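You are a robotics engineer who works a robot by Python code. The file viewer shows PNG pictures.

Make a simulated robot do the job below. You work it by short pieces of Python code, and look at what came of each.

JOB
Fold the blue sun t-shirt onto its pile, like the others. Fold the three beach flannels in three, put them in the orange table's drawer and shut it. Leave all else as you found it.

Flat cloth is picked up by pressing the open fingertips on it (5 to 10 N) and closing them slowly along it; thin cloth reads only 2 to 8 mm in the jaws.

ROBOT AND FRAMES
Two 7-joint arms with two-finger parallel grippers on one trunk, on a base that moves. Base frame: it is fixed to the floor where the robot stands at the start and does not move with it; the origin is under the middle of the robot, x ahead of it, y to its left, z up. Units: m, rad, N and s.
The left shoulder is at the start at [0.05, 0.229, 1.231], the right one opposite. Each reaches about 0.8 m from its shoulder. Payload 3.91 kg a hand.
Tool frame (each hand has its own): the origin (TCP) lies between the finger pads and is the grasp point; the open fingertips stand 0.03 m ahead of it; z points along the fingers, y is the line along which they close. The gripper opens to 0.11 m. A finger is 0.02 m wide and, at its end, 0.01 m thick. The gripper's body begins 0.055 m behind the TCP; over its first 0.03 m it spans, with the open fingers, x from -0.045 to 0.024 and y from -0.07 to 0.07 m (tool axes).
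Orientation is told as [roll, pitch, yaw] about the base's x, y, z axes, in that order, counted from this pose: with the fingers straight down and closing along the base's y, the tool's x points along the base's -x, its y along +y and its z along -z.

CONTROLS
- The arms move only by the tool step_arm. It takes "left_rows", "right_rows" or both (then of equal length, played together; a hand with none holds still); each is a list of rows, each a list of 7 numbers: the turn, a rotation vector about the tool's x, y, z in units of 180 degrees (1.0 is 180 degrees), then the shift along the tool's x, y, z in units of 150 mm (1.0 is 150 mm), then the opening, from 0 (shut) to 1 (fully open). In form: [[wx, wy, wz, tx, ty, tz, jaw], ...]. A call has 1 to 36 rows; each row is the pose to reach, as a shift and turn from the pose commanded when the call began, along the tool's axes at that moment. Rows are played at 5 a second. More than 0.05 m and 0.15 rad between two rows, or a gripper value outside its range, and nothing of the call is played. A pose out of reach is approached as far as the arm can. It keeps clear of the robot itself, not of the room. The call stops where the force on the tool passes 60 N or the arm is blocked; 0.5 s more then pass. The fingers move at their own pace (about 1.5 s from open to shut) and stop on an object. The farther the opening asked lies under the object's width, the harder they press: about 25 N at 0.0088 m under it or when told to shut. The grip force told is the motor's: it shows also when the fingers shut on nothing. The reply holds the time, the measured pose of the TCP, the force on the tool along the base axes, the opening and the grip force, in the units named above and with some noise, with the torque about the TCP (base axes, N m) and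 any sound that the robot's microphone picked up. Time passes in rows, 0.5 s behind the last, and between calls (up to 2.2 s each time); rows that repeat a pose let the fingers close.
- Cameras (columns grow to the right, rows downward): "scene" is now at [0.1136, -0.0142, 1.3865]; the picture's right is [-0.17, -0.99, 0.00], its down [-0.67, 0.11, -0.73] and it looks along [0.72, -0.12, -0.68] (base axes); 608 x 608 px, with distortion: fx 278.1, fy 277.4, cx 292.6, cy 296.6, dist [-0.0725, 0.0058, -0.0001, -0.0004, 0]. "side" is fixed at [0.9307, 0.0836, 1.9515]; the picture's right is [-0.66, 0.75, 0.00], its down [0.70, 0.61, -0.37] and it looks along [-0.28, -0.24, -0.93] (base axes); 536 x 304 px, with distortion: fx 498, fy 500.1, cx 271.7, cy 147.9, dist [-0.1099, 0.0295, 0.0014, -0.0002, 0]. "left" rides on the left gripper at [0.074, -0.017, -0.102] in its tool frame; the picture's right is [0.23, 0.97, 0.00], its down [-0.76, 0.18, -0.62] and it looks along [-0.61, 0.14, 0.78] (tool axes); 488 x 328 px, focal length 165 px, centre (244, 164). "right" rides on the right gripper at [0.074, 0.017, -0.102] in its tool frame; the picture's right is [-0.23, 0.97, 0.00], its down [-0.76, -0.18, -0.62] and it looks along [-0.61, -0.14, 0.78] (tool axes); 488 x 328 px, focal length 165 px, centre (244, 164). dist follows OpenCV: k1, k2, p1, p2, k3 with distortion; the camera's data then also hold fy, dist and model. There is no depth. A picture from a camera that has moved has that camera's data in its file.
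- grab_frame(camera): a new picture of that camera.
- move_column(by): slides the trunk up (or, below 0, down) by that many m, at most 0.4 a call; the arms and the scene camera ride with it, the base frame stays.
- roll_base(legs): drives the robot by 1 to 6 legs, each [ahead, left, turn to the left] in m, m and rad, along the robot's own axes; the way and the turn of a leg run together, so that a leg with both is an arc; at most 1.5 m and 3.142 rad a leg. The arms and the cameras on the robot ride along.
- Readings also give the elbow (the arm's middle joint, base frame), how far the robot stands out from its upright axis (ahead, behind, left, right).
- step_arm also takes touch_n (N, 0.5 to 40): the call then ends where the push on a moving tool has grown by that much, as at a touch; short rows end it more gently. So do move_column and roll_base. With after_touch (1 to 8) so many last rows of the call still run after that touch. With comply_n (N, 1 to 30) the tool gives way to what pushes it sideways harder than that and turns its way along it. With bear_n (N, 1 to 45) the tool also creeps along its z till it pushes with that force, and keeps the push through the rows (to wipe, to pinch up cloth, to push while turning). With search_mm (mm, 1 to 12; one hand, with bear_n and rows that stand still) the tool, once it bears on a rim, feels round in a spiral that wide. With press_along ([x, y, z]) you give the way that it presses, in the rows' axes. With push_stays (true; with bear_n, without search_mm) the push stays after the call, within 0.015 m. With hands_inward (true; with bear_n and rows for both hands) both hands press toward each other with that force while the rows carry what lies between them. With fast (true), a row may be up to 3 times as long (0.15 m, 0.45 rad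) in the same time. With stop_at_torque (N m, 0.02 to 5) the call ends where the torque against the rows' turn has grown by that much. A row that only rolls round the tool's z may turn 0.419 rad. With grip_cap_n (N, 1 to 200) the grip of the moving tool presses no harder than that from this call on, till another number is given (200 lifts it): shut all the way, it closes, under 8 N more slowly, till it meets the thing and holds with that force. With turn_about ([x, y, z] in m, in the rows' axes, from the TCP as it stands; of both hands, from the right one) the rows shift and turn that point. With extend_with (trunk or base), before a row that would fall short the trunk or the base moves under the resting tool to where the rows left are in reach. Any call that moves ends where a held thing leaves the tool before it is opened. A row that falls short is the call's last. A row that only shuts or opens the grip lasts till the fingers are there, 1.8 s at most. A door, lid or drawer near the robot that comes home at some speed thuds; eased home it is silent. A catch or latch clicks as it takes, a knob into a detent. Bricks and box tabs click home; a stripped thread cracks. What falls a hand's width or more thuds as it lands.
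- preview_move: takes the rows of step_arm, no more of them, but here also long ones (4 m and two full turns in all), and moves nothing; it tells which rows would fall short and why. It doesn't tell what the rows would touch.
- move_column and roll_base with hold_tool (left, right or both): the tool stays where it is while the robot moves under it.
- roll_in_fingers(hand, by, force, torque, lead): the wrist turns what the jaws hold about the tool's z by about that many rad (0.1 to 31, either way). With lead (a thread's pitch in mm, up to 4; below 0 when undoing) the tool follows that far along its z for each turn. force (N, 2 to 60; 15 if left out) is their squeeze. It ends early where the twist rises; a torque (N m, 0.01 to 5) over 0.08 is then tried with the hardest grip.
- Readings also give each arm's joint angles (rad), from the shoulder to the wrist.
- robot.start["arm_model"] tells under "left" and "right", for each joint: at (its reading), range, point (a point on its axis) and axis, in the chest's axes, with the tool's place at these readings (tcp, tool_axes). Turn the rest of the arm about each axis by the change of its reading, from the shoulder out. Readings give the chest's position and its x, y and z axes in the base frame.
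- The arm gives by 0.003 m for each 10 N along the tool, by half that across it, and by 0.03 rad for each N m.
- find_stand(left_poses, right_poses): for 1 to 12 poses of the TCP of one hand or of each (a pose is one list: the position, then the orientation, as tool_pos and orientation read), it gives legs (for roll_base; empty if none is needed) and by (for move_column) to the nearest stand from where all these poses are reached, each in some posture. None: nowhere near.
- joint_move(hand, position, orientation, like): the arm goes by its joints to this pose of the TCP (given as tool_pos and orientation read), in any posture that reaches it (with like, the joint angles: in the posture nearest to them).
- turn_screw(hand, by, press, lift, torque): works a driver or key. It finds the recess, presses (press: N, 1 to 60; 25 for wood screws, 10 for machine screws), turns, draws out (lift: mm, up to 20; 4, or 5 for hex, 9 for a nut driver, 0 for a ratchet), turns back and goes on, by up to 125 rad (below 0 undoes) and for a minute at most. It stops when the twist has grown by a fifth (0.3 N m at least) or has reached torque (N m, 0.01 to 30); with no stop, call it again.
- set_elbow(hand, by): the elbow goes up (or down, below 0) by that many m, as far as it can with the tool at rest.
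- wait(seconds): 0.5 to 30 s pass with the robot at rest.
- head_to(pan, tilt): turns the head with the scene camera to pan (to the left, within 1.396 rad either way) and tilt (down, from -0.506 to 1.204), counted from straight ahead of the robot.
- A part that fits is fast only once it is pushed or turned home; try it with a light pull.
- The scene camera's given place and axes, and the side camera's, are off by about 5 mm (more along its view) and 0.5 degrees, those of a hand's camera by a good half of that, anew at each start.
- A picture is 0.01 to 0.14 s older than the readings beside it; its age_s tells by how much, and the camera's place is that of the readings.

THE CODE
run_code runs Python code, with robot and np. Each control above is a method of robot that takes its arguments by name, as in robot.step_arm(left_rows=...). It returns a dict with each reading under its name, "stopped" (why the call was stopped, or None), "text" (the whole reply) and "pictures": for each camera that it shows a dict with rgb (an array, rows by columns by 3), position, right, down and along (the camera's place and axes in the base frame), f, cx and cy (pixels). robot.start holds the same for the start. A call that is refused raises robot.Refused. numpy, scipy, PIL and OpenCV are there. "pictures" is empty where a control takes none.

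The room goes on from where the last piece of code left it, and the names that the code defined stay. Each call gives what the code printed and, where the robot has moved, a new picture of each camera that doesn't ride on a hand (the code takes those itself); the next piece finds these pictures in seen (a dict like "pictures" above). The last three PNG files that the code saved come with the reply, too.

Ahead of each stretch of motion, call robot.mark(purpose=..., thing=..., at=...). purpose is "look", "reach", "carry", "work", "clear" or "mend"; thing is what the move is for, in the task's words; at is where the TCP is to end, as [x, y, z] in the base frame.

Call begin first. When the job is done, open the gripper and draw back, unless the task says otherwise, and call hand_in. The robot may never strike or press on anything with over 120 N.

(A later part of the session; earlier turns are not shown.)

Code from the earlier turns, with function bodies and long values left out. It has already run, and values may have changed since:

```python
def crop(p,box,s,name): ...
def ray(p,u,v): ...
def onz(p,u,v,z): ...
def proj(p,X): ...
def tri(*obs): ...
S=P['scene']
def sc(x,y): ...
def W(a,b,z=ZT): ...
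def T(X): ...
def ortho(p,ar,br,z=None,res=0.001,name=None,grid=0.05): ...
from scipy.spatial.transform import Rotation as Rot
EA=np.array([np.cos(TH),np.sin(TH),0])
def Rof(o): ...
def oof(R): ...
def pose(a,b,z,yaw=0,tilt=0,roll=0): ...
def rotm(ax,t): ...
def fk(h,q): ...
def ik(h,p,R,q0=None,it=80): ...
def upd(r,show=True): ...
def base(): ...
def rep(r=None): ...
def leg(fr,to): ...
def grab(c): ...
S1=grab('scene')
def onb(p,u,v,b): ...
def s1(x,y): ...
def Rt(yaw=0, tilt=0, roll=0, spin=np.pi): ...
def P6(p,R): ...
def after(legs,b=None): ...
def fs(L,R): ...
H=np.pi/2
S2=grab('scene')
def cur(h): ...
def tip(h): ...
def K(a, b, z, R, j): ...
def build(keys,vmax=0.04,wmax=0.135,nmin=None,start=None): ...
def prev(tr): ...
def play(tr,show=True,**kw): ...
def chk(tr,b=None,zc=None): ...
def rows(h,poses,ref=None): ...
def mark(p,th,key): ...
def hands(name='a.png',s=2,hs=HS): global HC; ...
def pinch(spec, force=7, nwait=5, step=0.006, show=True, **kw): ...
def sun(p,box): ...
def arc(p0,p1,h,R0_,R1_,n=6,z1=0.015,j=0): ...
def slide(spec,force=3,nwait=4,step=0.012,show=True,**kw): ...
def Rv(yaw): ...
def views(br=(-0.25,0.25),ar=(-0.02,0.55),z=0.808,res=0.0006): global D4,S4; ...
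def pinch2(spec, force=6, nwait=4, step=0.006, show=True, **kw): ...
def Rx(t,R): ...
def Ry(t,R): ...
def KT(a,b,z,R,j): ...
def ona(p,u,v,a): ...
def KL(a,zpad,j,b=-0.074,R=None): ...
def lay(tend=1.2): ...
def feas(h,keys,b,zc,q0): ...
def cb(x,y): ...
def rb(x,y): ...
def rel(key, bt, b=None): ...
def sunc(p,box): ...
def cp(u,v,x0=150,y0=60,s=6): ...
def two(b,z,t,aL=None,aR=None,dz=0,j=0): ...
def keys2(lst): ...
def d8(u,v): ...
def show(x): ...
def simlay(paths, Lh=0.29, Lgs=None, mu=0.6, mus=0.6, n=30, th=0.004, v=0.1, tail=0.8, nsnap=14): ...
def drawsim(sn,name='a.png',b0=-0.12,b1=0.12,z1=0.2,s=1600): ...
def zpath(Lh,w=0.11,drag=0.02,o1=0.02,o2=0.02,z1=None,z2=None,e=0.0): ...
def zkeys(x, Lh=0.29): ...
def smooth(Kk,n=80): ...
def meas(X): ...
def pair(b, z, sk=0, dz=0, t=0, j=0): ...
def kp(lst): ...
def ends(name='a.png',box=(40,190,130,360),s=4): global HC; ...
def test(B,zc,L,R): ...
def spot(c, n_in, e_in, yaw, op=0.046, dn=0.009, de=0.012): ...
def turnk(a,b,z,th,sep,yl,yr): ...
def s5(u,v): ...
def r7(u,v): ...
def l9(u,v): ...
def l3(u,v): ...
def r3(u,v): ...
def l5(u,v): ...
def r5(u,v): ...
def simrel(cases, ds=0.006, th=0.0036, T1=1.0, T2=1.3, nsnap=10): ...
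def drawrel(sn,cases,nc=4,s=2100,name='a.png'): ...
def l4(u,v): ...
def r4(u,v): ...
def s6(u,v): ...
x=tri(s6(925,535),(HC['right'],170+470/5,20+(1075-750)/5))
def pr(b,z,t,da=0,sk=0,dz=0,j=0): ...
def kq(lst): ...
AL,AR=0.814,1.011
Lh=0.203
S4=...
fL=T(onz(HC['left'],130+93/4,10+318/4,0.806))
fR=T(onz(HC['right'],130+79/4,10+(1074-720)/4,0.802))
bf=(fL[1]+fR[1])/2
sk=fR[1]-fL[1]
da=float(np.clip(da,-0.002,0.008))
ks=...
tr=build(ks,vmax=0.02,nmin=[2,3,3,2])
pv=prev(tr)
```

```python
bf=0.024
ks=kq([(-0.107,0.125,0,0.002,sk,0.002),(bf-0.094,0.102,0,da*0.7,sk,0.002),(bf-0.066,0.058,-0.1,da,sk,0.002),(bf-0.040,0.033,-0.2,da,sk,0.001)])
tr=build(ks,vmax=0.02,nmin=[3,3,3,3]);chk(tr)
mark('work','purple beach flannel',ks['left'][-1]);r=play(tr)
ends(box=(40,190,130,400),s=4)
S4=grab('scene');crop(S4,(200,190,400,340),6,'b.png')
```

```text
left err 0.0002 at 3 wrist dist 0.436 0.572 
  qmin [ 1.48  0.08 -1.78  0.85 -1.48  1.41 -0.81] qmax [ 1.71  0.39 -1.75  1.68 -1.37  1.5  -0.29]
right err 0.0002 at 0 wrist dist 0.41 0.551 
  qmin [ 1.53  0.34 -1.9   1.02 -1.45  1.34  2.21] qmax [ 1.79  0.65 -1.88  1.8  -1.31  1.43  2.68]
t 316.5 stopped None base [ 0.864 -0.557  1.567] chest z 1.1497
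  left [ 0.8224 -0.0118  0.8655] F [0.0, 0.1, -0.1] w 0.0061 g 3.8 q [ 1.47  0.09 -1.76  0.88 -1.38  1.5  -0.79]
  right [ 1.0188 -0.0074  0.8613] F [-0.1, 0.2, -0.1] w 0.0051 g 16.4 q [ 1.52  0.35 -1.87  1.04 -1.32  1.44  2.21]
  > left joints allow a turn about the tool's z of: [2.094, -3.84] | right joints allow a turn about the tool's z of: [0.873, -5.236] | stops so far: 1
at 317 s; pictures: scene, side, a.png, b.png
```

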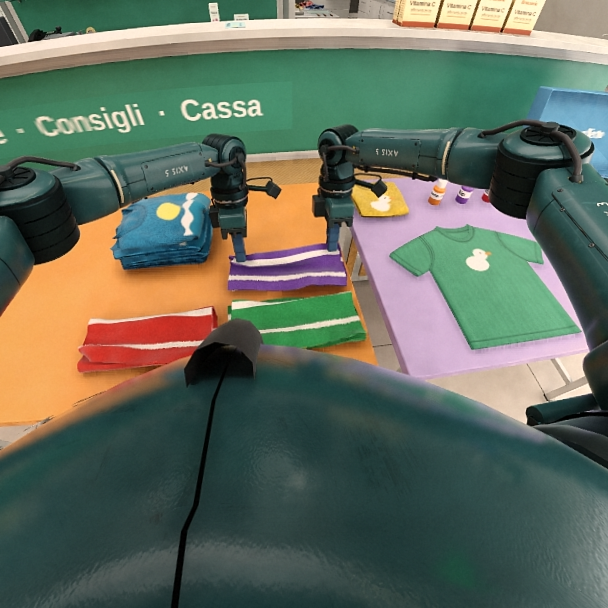

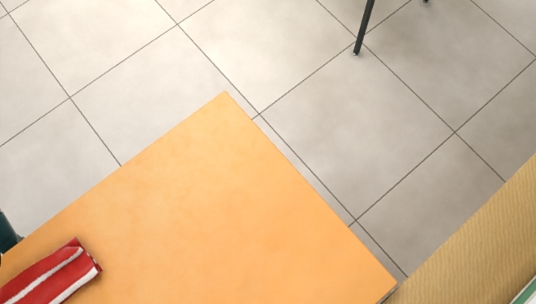

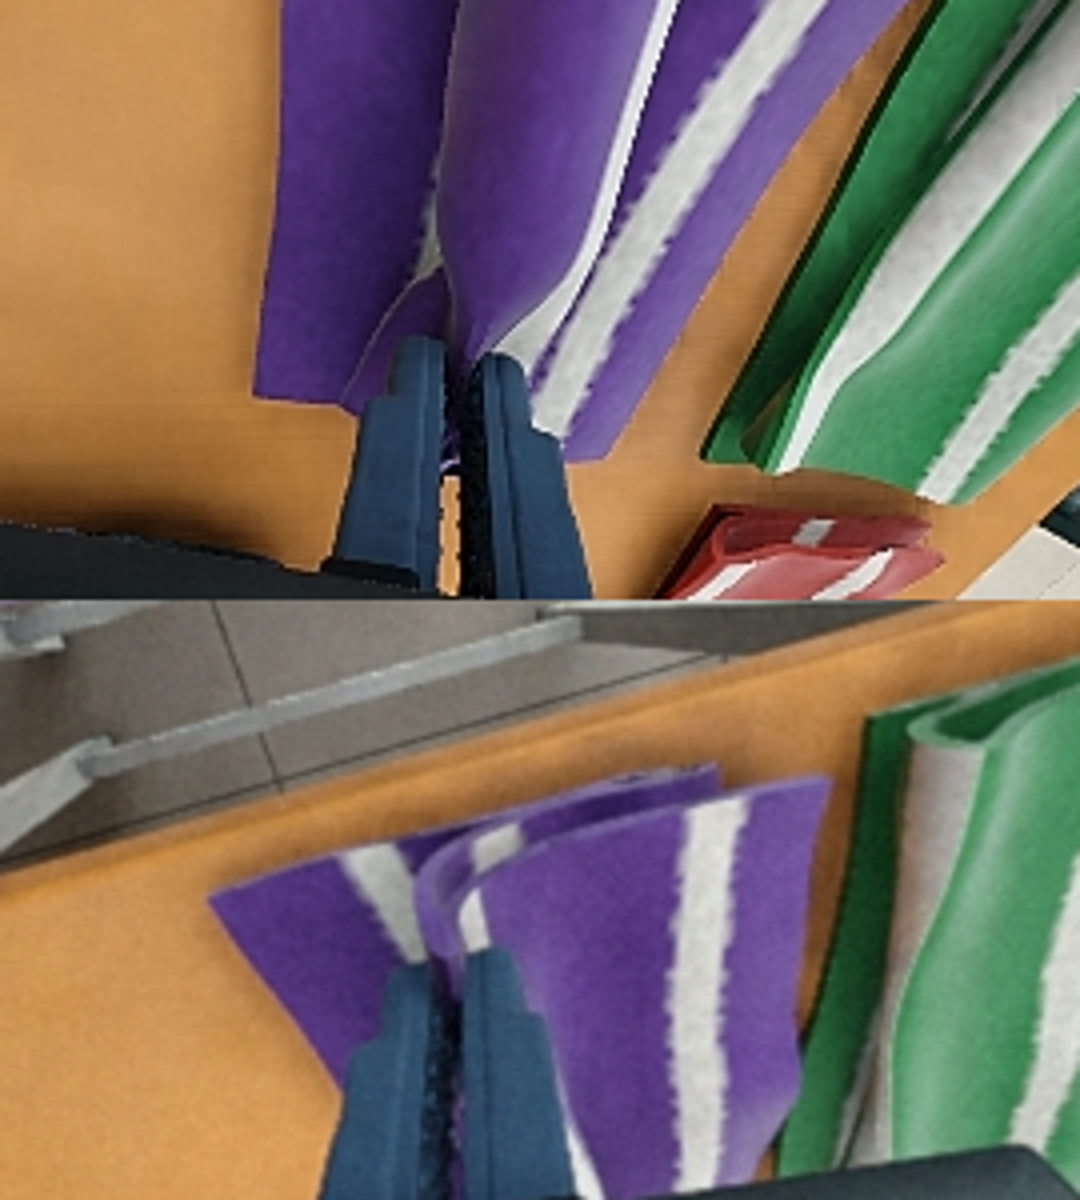

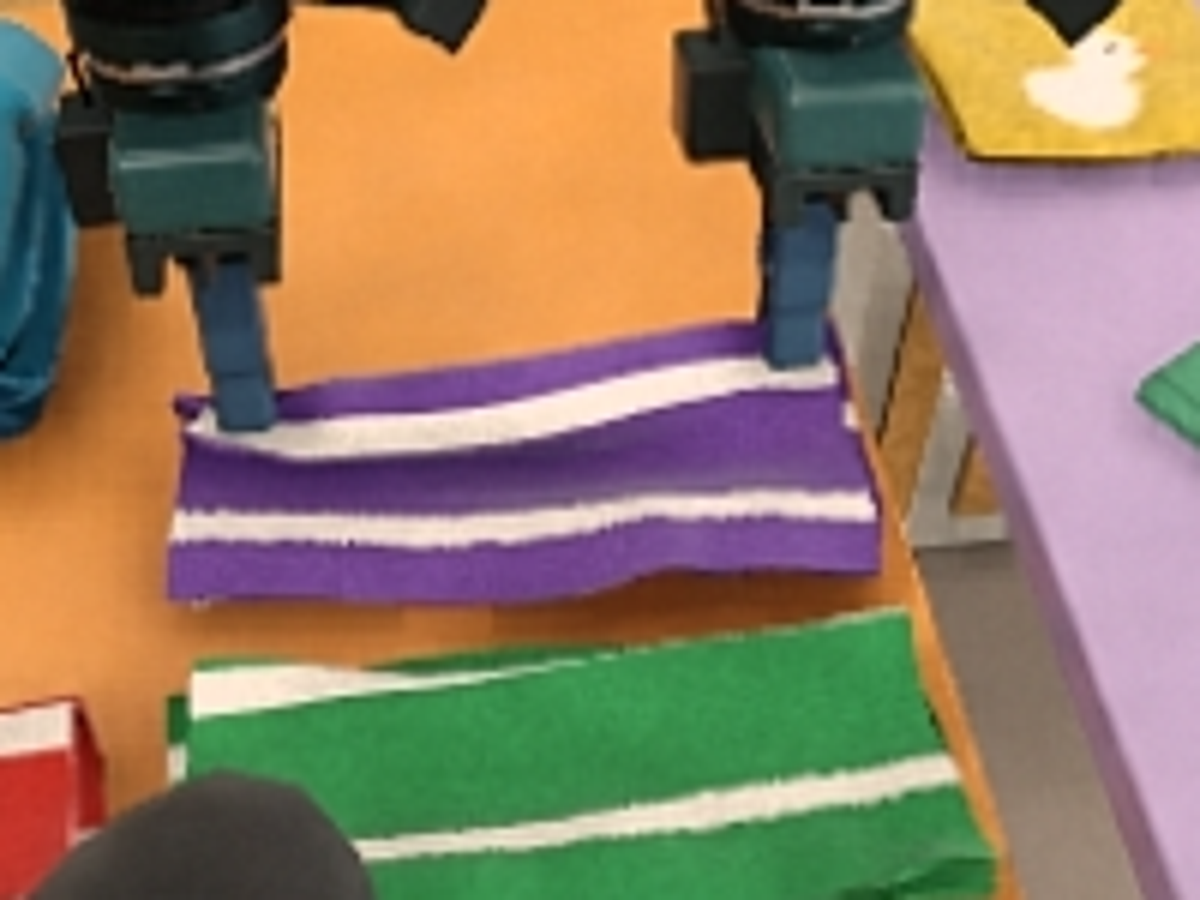

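```python
def l4(u,v): return (HC['left'],130+u/4,40+v/4)
def r4(u,v): return (HC['right'],130+u/4,40+(v-600)/4)
for nm,p,z in [('free L',l4(253,397),0.806),('free Lmid',l4(283,5),0.806),('hem L',l4(606,459),0.817),('hem Lmid',l4(900,8),0.815),('free R',r4(208,901),0.802),('fold1 R',r4(718,768),0.807),('hem R',r4(830,777),0.81)]:
    print(nm,T(onz(*p,z)).round(3))
for uv in [(168,600),(500,605),(878,574),(200,606)]: print(T(onz(S4,200+uv[0]/6,190+uv[1]/6,0.815)).round(3))
print(tip('left'),tip('right'))
```

```text
free L [0.798 0.027 0.806]
free Lmid [0.884 0.025 0.806]
hem L [ 0.795 -0.075  0.817]
hem Lmid [ 0.911 -0.096  0.815]
free R [1.046 0.036 0.802]
fold1 R [ 1.043 -0.088  0.807]
hem R [ 1.034 -0.115  0.81 ]
[ 0.781 -0.079  0.815]
[ 0.898 -0.096  0.815]
[ 1.035 -0.099  0.815]
[ 0.792 -0.083  0.815]
[ 0.82240261 -0.01775784  0.83609206] [ 1.01876935 -0.01322496  0.83187453]
at 317 s; pictures: none, as the robot has not moved
```

```python
ks=kq([(0.004,0.025,-0.2,da,0.006,0),(0.013,0.019,-0.17,da,0.007,0)])
tr=build(ks,vmax=0.015,nmin=[2,2]);chk(tr)
mark('work','purple beach flannel',ks['left'][-1]);r=play(tr,show=False)
ks=kq([(0.015,0.020,-0.17,da,0.007,0,0.010),(0.024,0.028,-0.1,da,0.007,0,0.036),(0.0,0.095,0.1,da+0.003,0,0,0.05)])
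tr=build(ks,vmax=0.025,nmin=[1,2,3]);chk(tr)
mark('clear','purple beach flannel',ks['left'][-1]);r=play(tr)
ends(box=(10,190,130,400),s=4)
S4=grab('scene');crop(S4,(200,190,400,340),6,'b.png')
```

```text
left err 0.0001 at 0 wrist dist 0.583 0.594 
  qmin [ 1.43 -0.02 -1.76  0.62 -1.39  1.49 -0.94] qmax [ 1.46  0.04 -1.76  0.75 -1.38  1.51 -0.87]
right err 0.0002 at 2 wrist dist 0.564 0.578 
  qmin [ 1.48  0.24 -1.86  0.8  -1.32  1.43  2.09] qmax [ 1.51  0.3  -1.86  0.92 -1.31  1.46  2.15]
left err 0.0001 at 3 wrist dist 0.521 0.595 
  qmin [ 1.43 -0.03 -1.79  0.59 -1.53  1.35 -0.96] qmax [ 1.64  0.22 -1.76  1.24 -1.39  1.49 -0.56]
right err 0.0002 at 0 wrist dist 0.492 0.58 
  qmin [ 1.48  0.24 -1.89  0.78 -1.49  1.27  2.08] qmax [ 1.7   0.51 -1.86  1.4  -1.33  1.44  2.44]
t 319.5 stopped None base [ 0.864 -0.557  1.567] chest z 1.149
  left [ 0.8251 -0.0033  0.9283] F [-0.4, 0.6, -0.2] w 0.05 g 0.1 q [ 1.64  0.23 -1.78  1.25 -1.54  1.35 -0.55]
  right [ 1.0212 -0.0039  0.9238] F [-0.1, 0.0, -0.5] w 0.0507 g 0.1 q [ 1.72  0.51 -1.92  1.42 -1.48  1.25  2.46]
  > left joints allow a turn about the tool's z of: [2.443, -3.491] | right joints allow a turn about the tool's z of: [0.524, -5.411] | stops so far: 1
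at 319 s; pictures: scene, side, a.png, b.png
```

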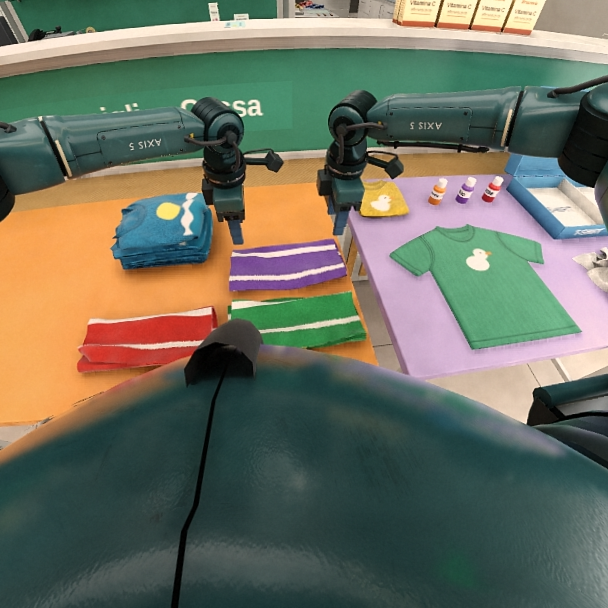

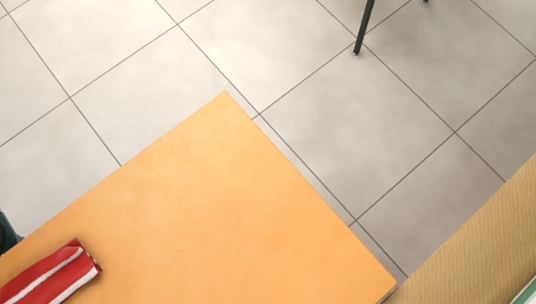

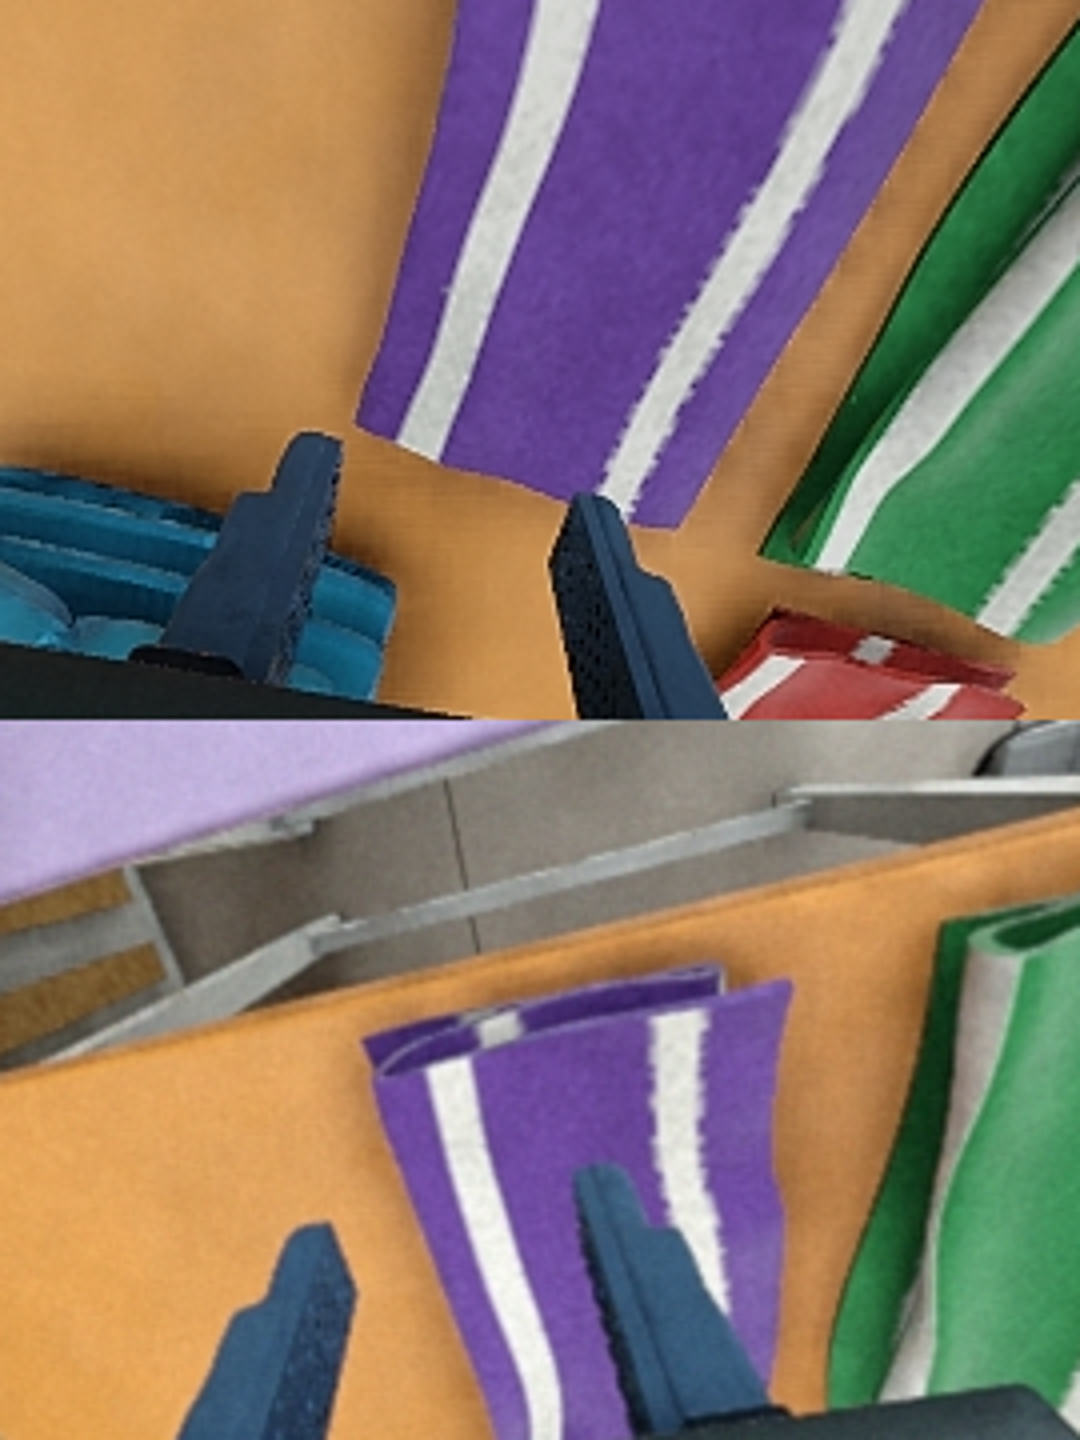

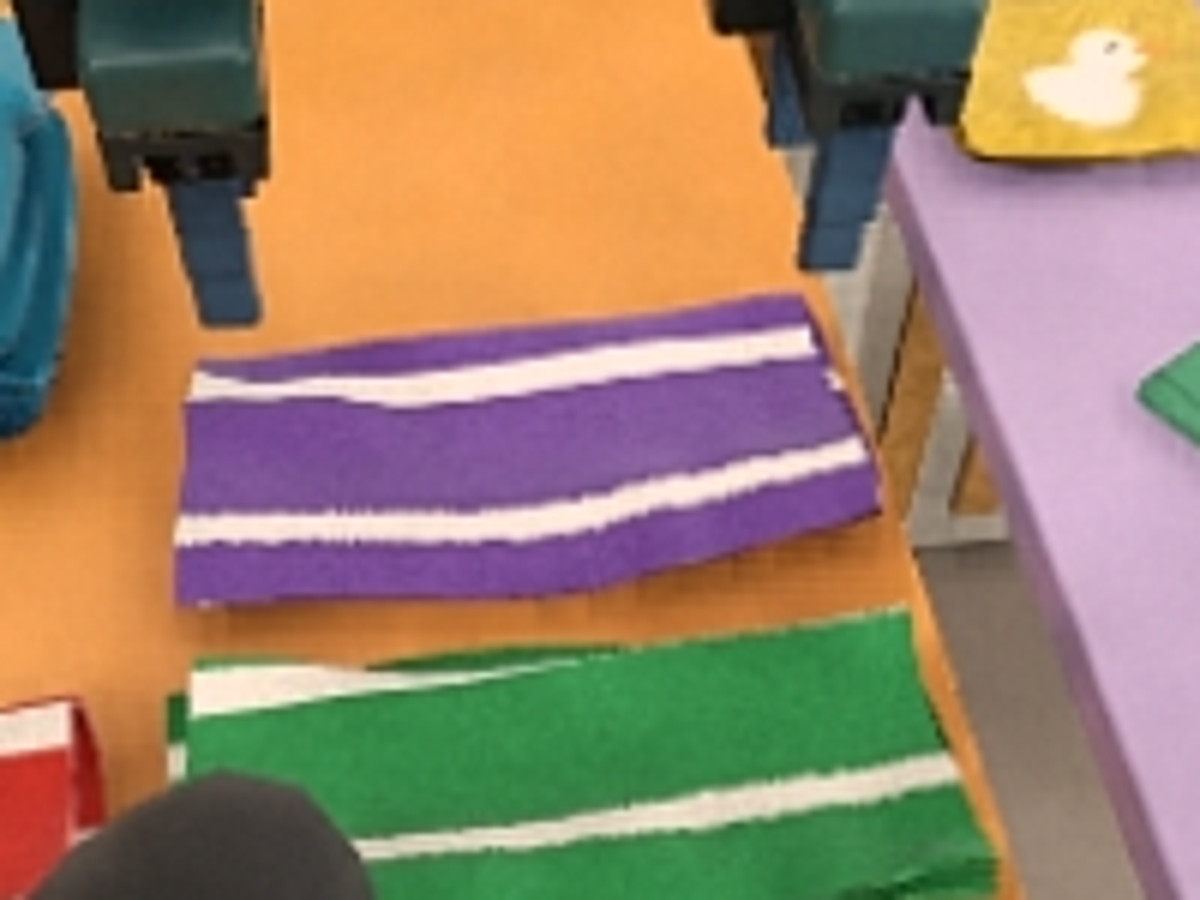

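```python
for nm,p in (('S1',S1),('S2',S2),('S',S)):
    print(nm,[np.round(proj(p,W(*x)),0).tolist() for x in [(0.53,-0.30,0.77),(0.95,-0.30,0.64),(0.63,-0.345,0.695),(0.80,-0.345,0.695)]])
u,v=np.array(proj(S1,W(0.74,-0.32,0.70))).ravel()[:2]
crop(S1,(int(u)-70,int(v)-55,int(u)+60,int(v)+55),9,'a.png')
u,v=np.array(proj(S2,W(0.74,-0.32,0.70))).ravel()[:2]
crop(S2,(int(u)-100,int(v)-70,int(u)+90,int(v)+70),6,'b.png')
crop(S1,(0,0,608,608),2,'c.png')
```

```text
S1 [[[327.0, 283.0]], [[370.0, 257.0]], [[349.0, 289.0]], [[368.0, 267.0]]]
S2 [[[415.0, 428.0]], [[560.0, 413.0]], [[457.0, 452.0]], [[532.0, 439.0]]]
S [[[363.0, 238.0]], [[345.0, 219.0]], [[366.0, 241.0]], [[359.0, 223.0]]]
at 319 s; pictures: a.png, b.png, c.png
```

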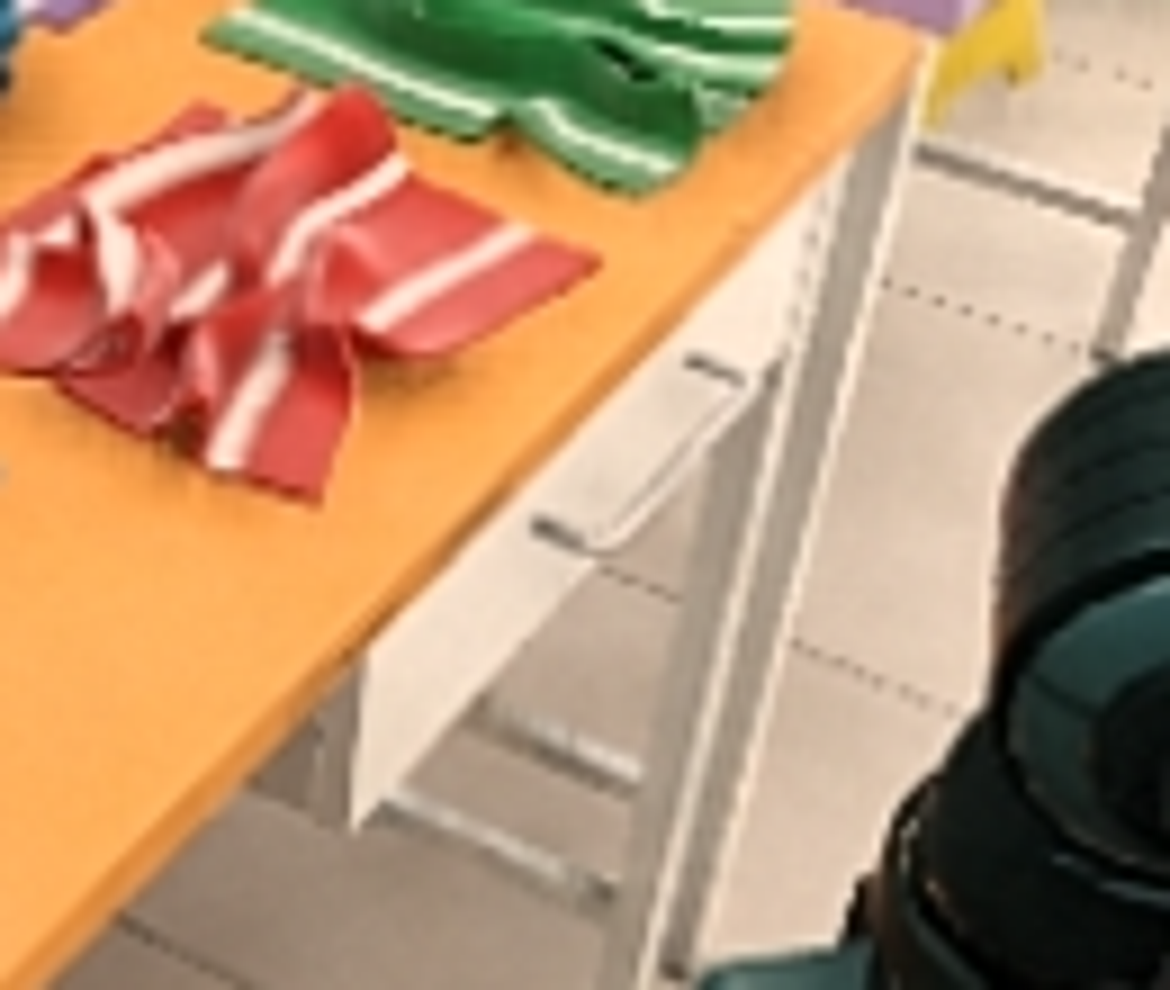

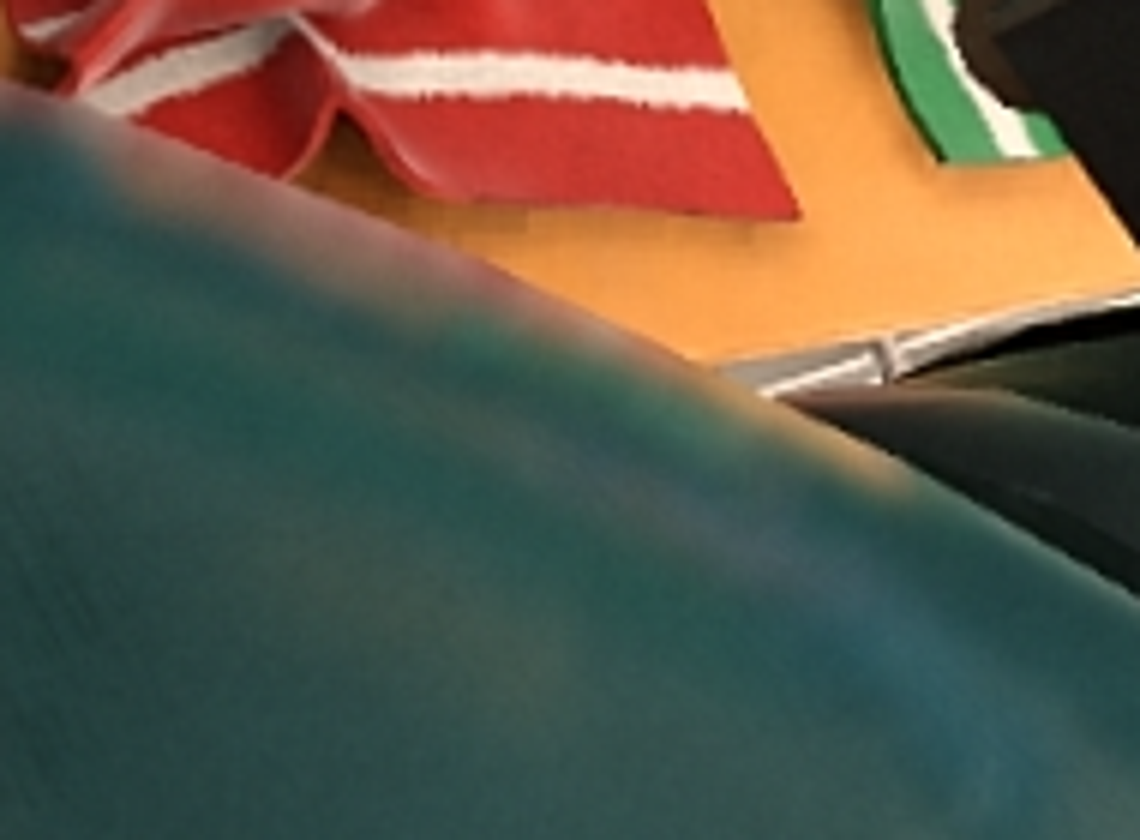

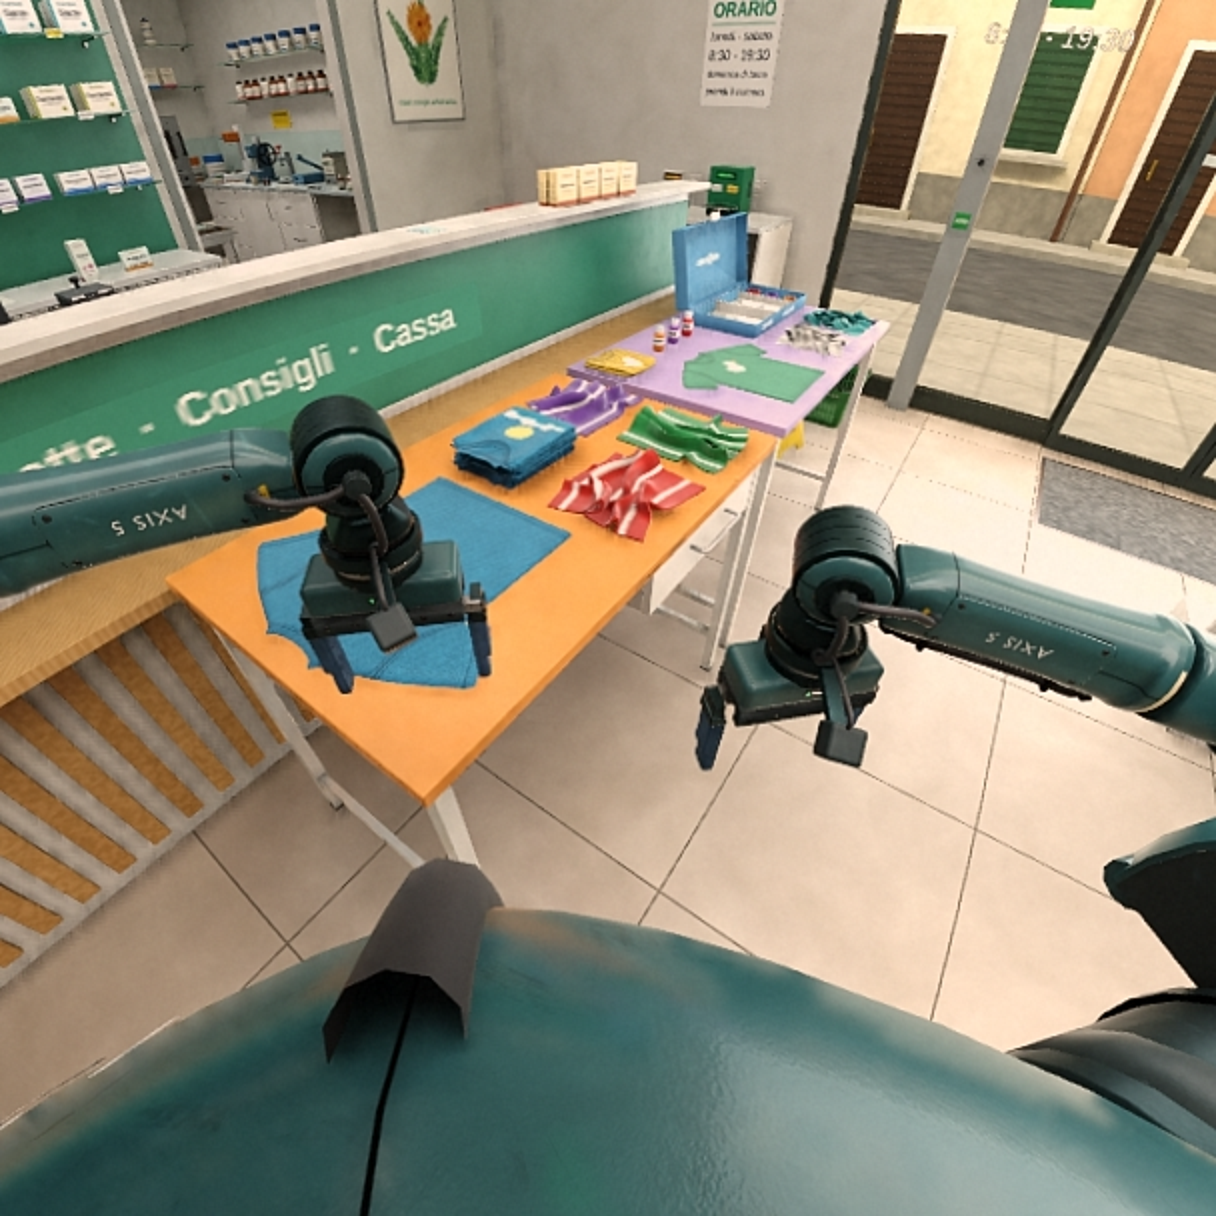

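```python
robot.mark(purpose='reach',thing="orange table's drawer",at=[float(x) for x in W(0.79,-0.366,0.928)])
upd(robot.roll_base(legs=[leg(base(),(0.83,-0.92,H))]))
hands('a.png',2)
S4=grab('scene');crop(S4,(130,150,380,330),5,'b.png')
```

```text
t 322.0 stopped None base [ 0.829 -0.914  1.566] chest z 1.1491
  left [ 0.7886 -0.364   0.9285] F [-0.4, 0.1, 0.0] w 0.05 g 0.1 q [ 1.64  0.23 -1.78  1.25 -1.53  1.35 -0.55]
  right [ 0.9845 -0.3636  0.924 ] F [0.1, 0.2, -0.2] w 0.0507 g 0.1 q [ 1.72  0.51 -1.92  1.42 -1.48  1.26  2.46]
  > stops so far: 1
at 322 s; pictures: scene, side, a.png, b.png
```

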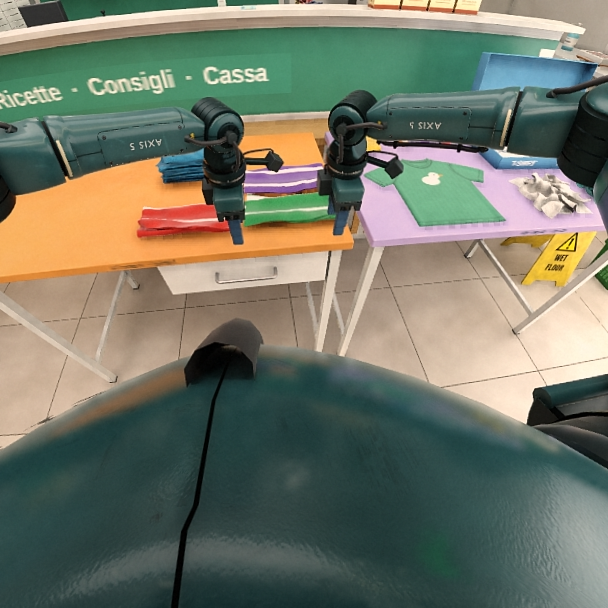

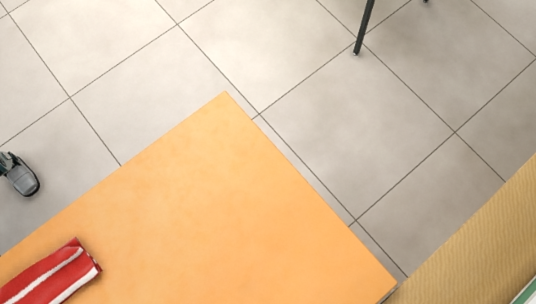

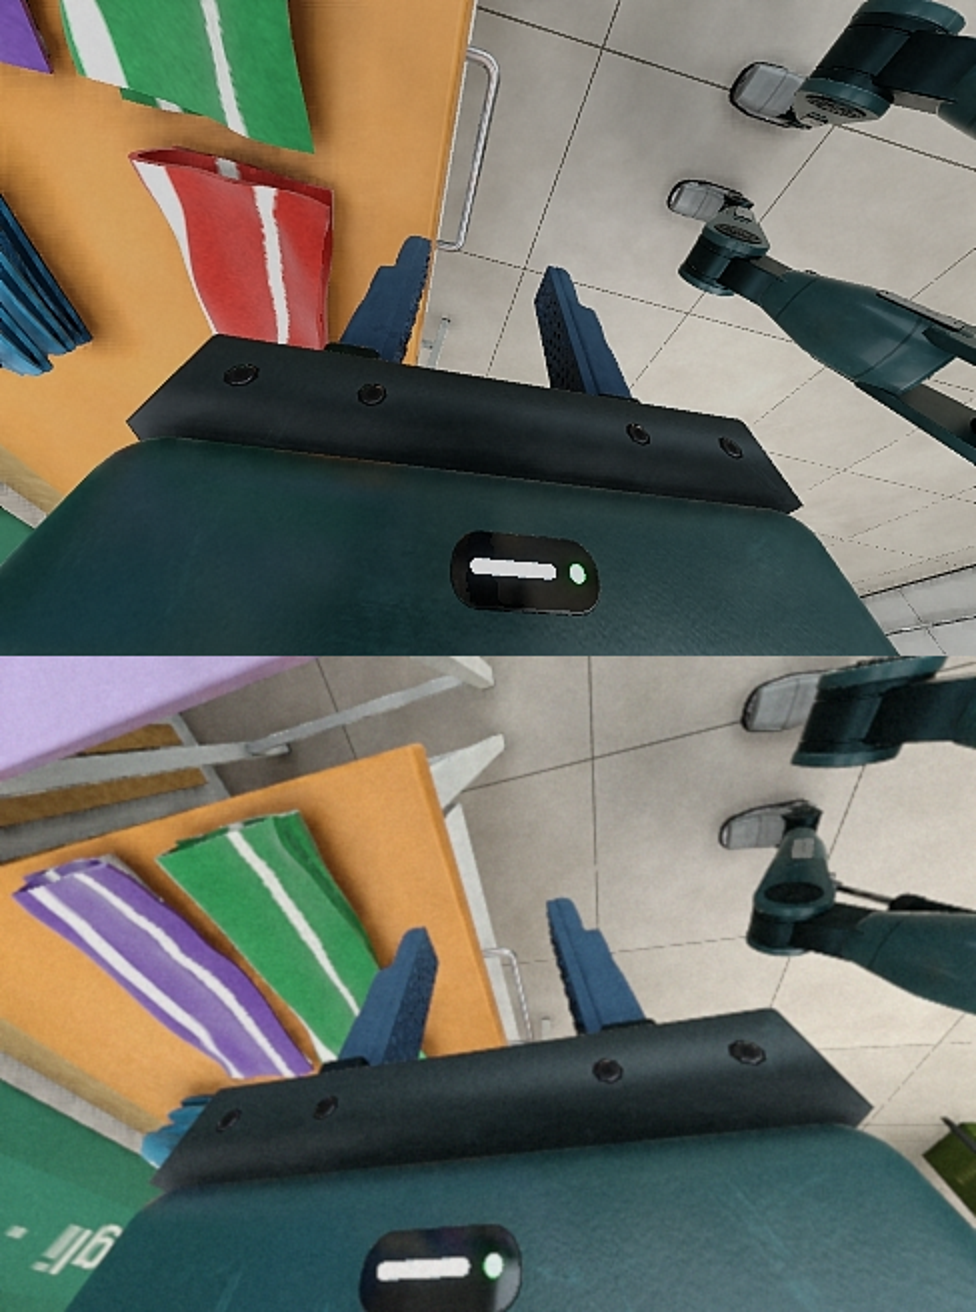

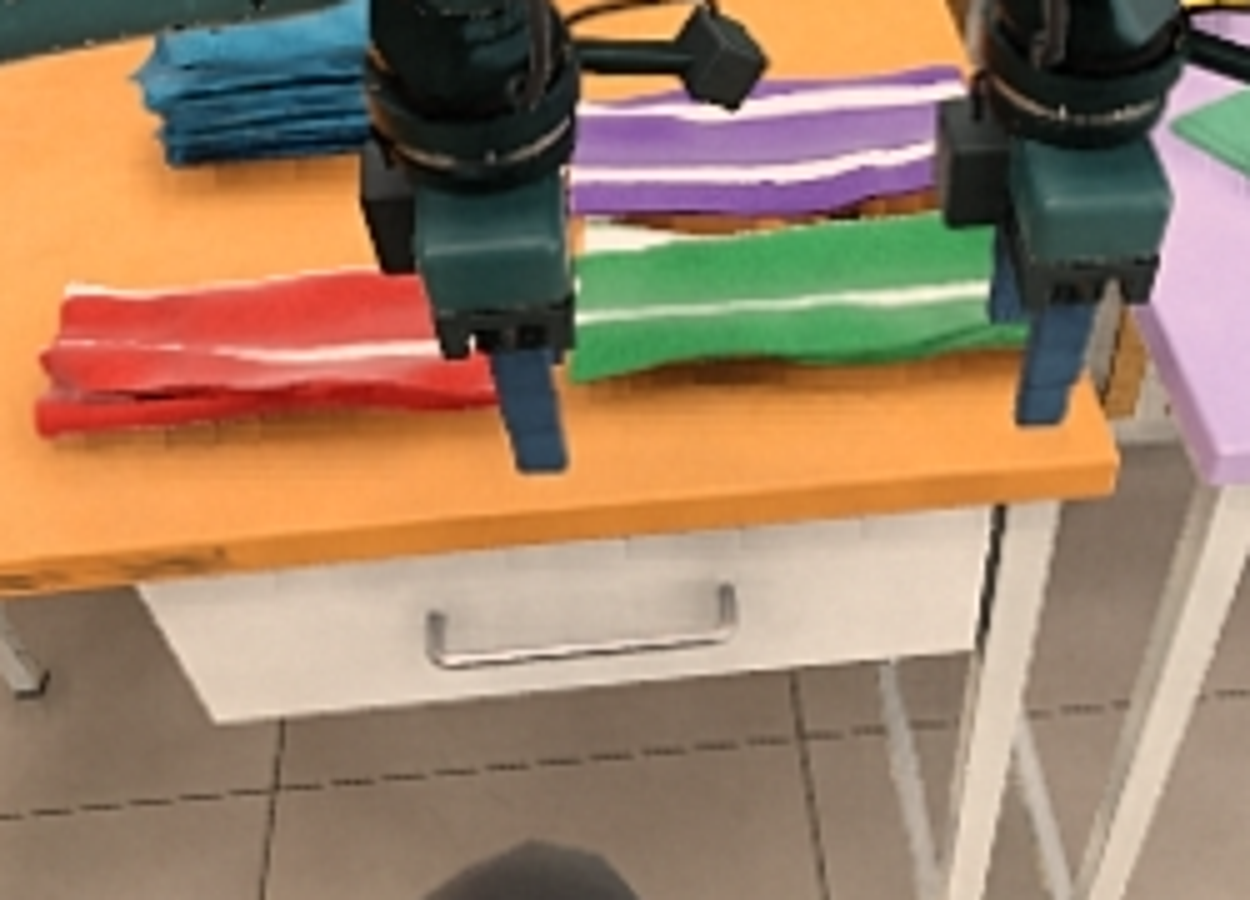

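```python
crop(HC['left'],(200,10,280,140),8,'a.png');crop(HC['right'],(205,60,295,200),8,'b.png')
def s5(u,v): return (S4,130+u/5,150+v/5)
def pt(*a):
    x=tri(*a);return T(x[0]).round(4),np.round(x[1],4)
print('right bend',pt(s5(727,632),(HC['left'],493/2,62/2)),pt((HC['right'],511/2,(954-656)/2),(HC['left'],493/2,62/2)))
print('left bend',pt(s5(440,661),(HC['left'],460/2,245/2)))
print('right foot',pt(s5(727,590),(HC['left'],467/2,51/2)))
for b in (-0.295,-0.305):
    print(b,[onb(*s5(*uv),b)[[0,2]].round(3).tolist() for uv in [(217,722),(975,650),(137,585),(992,508),(435,615),(727,590)]])
print('edge',[onb(*s5(*uv),-0.315)[[0,2]].round(3).tolist() for uv in [(600,503),(600,538),(1113,455),(1113,492)]])
print('edge by left cam',T(onz(HC['left'],455/2,60/2,0.803)),T(onz(HC['left'],430/2,190/2,0.803)))
```

```text
right bend (array([ 0.8576, -0.3274,  0.7103]), array([0.007, 0.007])) (array([ 0.8639, -0.3345,  0.7293]), array([0.0053, 0.0053]))
left bend (array([ 0.7018, -0.3266,  0.703 ]), array([0.0073, 0.0073]))
right foot (array([ 0.8597, -0.3087,  0.7234]), array([0.0067, 0.0067]))
-0.295 [[0.547, 0.635], [1.001, 0.633], [0.547, 0.756], [0.998, 0.755], [0.692, 0.71], [0.853, 0.708]]
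-0.305 [[0.553, 0.647], [0.998, 0.646], [0.553, 0.766], [0.995, 0.765], [0.695, 0.721], [0.853, 0.719]]
edge [[0.794, 0.803], [0.791, 0.779], [1.051, 0.806], [1.056, 0.779]]
edge by left cam [ 0.86029152 -0.31543177  0.803     ] [ 0.78933138 -0.31042487  0.803     ]
at 322 s; pictures: a.png, b.png
```

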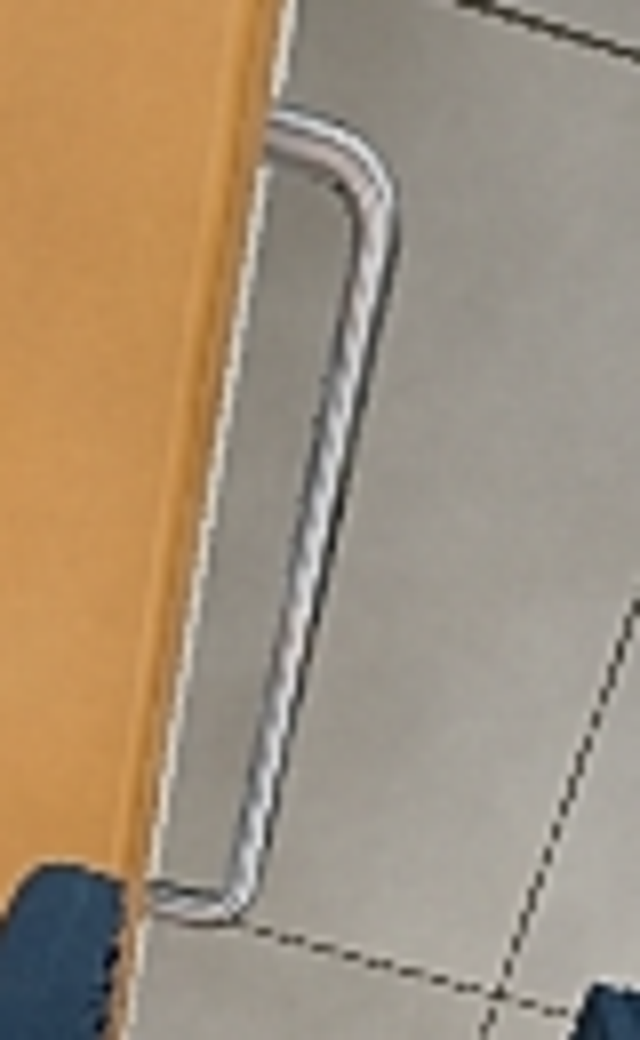

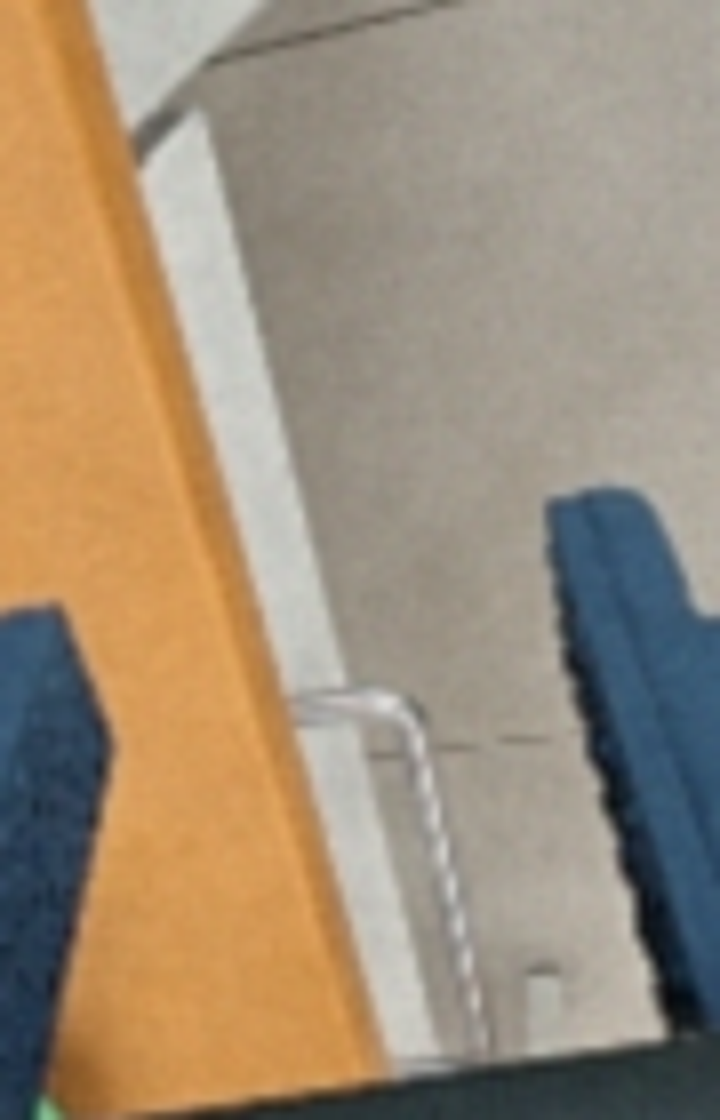

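```python
for z in (0.70,0.71,0.72):
    print(z,T(onz(HC['left'],200+310/8,10+550/8,z)).round(4),T(onz(HC['left'],200+245/8,10+880/8,z)).round(4),T(onz(HC['right'],205+445/8,60+880/8,z)).round(4),T(onz(*s5(585,650),z)).round(4))
bar=np.array([0.755,-0.333,0.708])
def barkey(t,back,j,db=0,a=None):
    R=Rx(t,Rv(-H));p=W(bar[0] if a is None else a,bar[1]+db,bar[2])+R[:,2]*(0.016-back);return (p,R,j)
for t in (0.9,1.0):
    ks=[KT(0.77,-0.39,0.02,Rx(t*0.7,Rv(-H)),0.04),barkey(t,0.045,0.034),barkey(t,0,0.034),barkey(t,0,0,-0.11),barkey(t,0,0,-0.22),barkey(t,0.035,0.034,-0.22)]
    tr=build({'left':ks});chk(tr);prev(tr)
```

```text
0.7 [ 0.7956 -0.329   0.7   ] [ 0.7141 -0.3288  0.7   ] [ 0.7774 -0.3358  0.7   ] [ 0.7728 -0.3217  0.7   ]
0.71 [ 0.7977 -0.3298  0.71  ] [ 0.7186 -0.3296  0.71  ] [ 0.7861 -0.3375  0.71  ] [ 0.7739 -0.33    0.71  ]
0.72 [ 0.7997 -0.3306  0.72  ] [ 0.7231 -0.3305  0.72  ] [ 0.7948 -0.3392  0.72  ] [ 0.775  -0.3384  0.72  ]
left err 0.0781 at 14 wrist dist 0.353 0.51 
  qmin [ 1.2   0.19 -2.17  1.26 -2.79  0.92 -0.35] qmax [ 1.66  0.36 -1.85  2.04 -1.69  1.72  0.65]
16 rows: left hand would fall short: row 12, 13, 14, 15, 16 (row 12: joint 3, 5 at its end (1 is at the shoulder); short by 0.023 m and 0.017 rad; another posture of the arm reaches the last pose; with extend_with the robot looks for a place from which the rows are in reach)
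left err 0.1134 at 15 wrist dist 0.365 0.512 
  qmin [ 1.23  0.11 -2.15  1.2  -2.71  0.94 -0.37] qmax [ 1.67  0.36 -1.84  2.02 -1.67  1.81  0.68]
17 rows: left hand would fall short: row 8, 9, 10, 11, 12, 13, 14, 15, 16, 17 (row 8: joint 3, 5 at its end (1 is at the shoulder); short by 0.011 m and 0.035 rad; the last pose is in reach with the trunk moved by -0.05 m; with extend_with the robot looks for a place from which the rows are in reach)
at 322 s; pictures: scene, side
```

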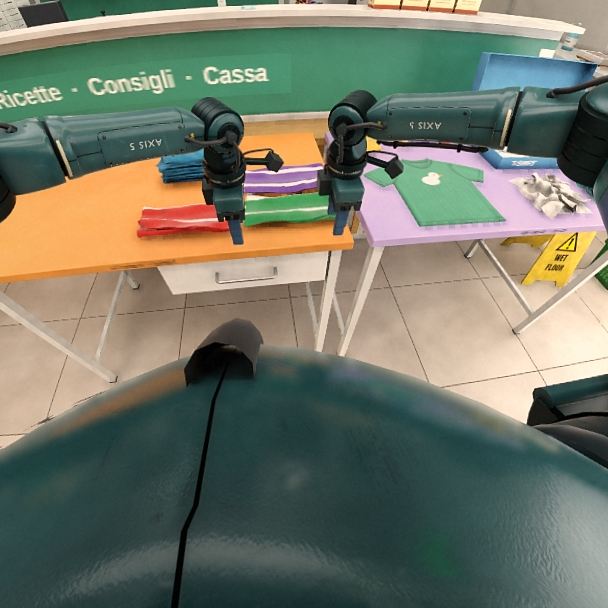

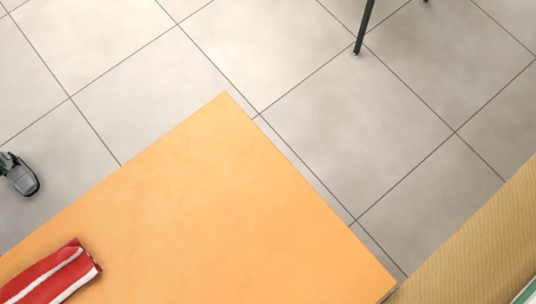

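```python
def Rb(t,l):
    R=Rx(t,Rv(-H));y=R[:,1];s=np.sign((Rot.from_rotvec(y*0.1).as_matrix()@R[:,2]-R[:,2])@EA)
    return Rot.from_rotvec(y*l*s).as_matrix()@R
def barkey(t,l,back,j,db=0,a=0.755,dep=0.014):
    R=Rb(t,l);p=W(a,bar[1]+db,bar[2])+R[:,2]*(dep-back);return (p,R,j)
bar=np.array([0.755,-0.332,0.708])
for t,l in ((0.8,0.0),(0.85,0.25),(0.85,0.45),(1.0,0.45),(1.0,0.6)):
    ks=[KT(0.765,-0.39,0.02,Rb(t*0.7,l*0.7),0.04),barkey(t,l,0.045,0.034),barkey(t,l,0,0.034),barkey(t,l,0,0,-0.11),barkey(t,l,0,0,-0.22),barkey(t,l,0.03,0.034,-0.22)]
    tr=build({'left':ks});print('--',t,l);chk(tr);prev(tr)
```

```text
-- 0.8 0.0
left err 0.0254 at 14 wrist dist 0.347 0.509 
  qmin [ 1.26  0.1  -2.43  1.3  -2.81  0.89 -0.37] qmax [ 1.65  0.38 -1.84  2.05 -1.67  1.58  0.91]
16 rows: every row is in reach
-- 0.85 0.25
left err 0.0854 at 13 wrist dist 0.336 0.502 
  qmin [-0.51  0.3  -2.02  1.28 -2.65  0.54 -1.63] qmax [ 1.65  0.6  -0.25  2.07 -1.68  1.22  0.19]
16 rows: left hand would fall short: row 7, 8, 9, 10, 11, 12, 13, 14, 15, 16 (row 7: joint 5 at its end (1 is at the shoulder); short by 0.035 m and 0.105 rad; another posture of the arm reaches the last pose; with extend_with the robot looks for a place from which the rows are in reach)
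-- 0.85 0.45
left err 0.0002 at 13 wrist dist 0.341 0.509 
  qmin [-0.51  0.12 -1.93  1.3  -2.83  0.39 -1.62] qmax [ 1.64  0.69 -0.28  2.09 -1.64  1.23  0.06]
17 rows: every row is in reach
-- 1.0 0.45
left err 0.0002 at 12 wrist dist 0.356 0.511 
  qmin [-0.55  0.15 -1.94  1.29 -2.83  0.35 -1.68] qmax [ 1.65  0.65 -0.31  2.03 -1.64  1.24  0.12]
18 rows: every row is in reach
-- 1.0 0.6
left err 0.0001 at 13 wrist dist 0.367 0.523 
  qmin [-0.39  0.34 -1.9   1.22 -2.82  0.08 -1.33] qmax [ 1.64  0.76 -0.52  1.98 -1.64  1.22  0.03]
19 rows: every row is in reach
at 322 s; pictures: scene, side
```

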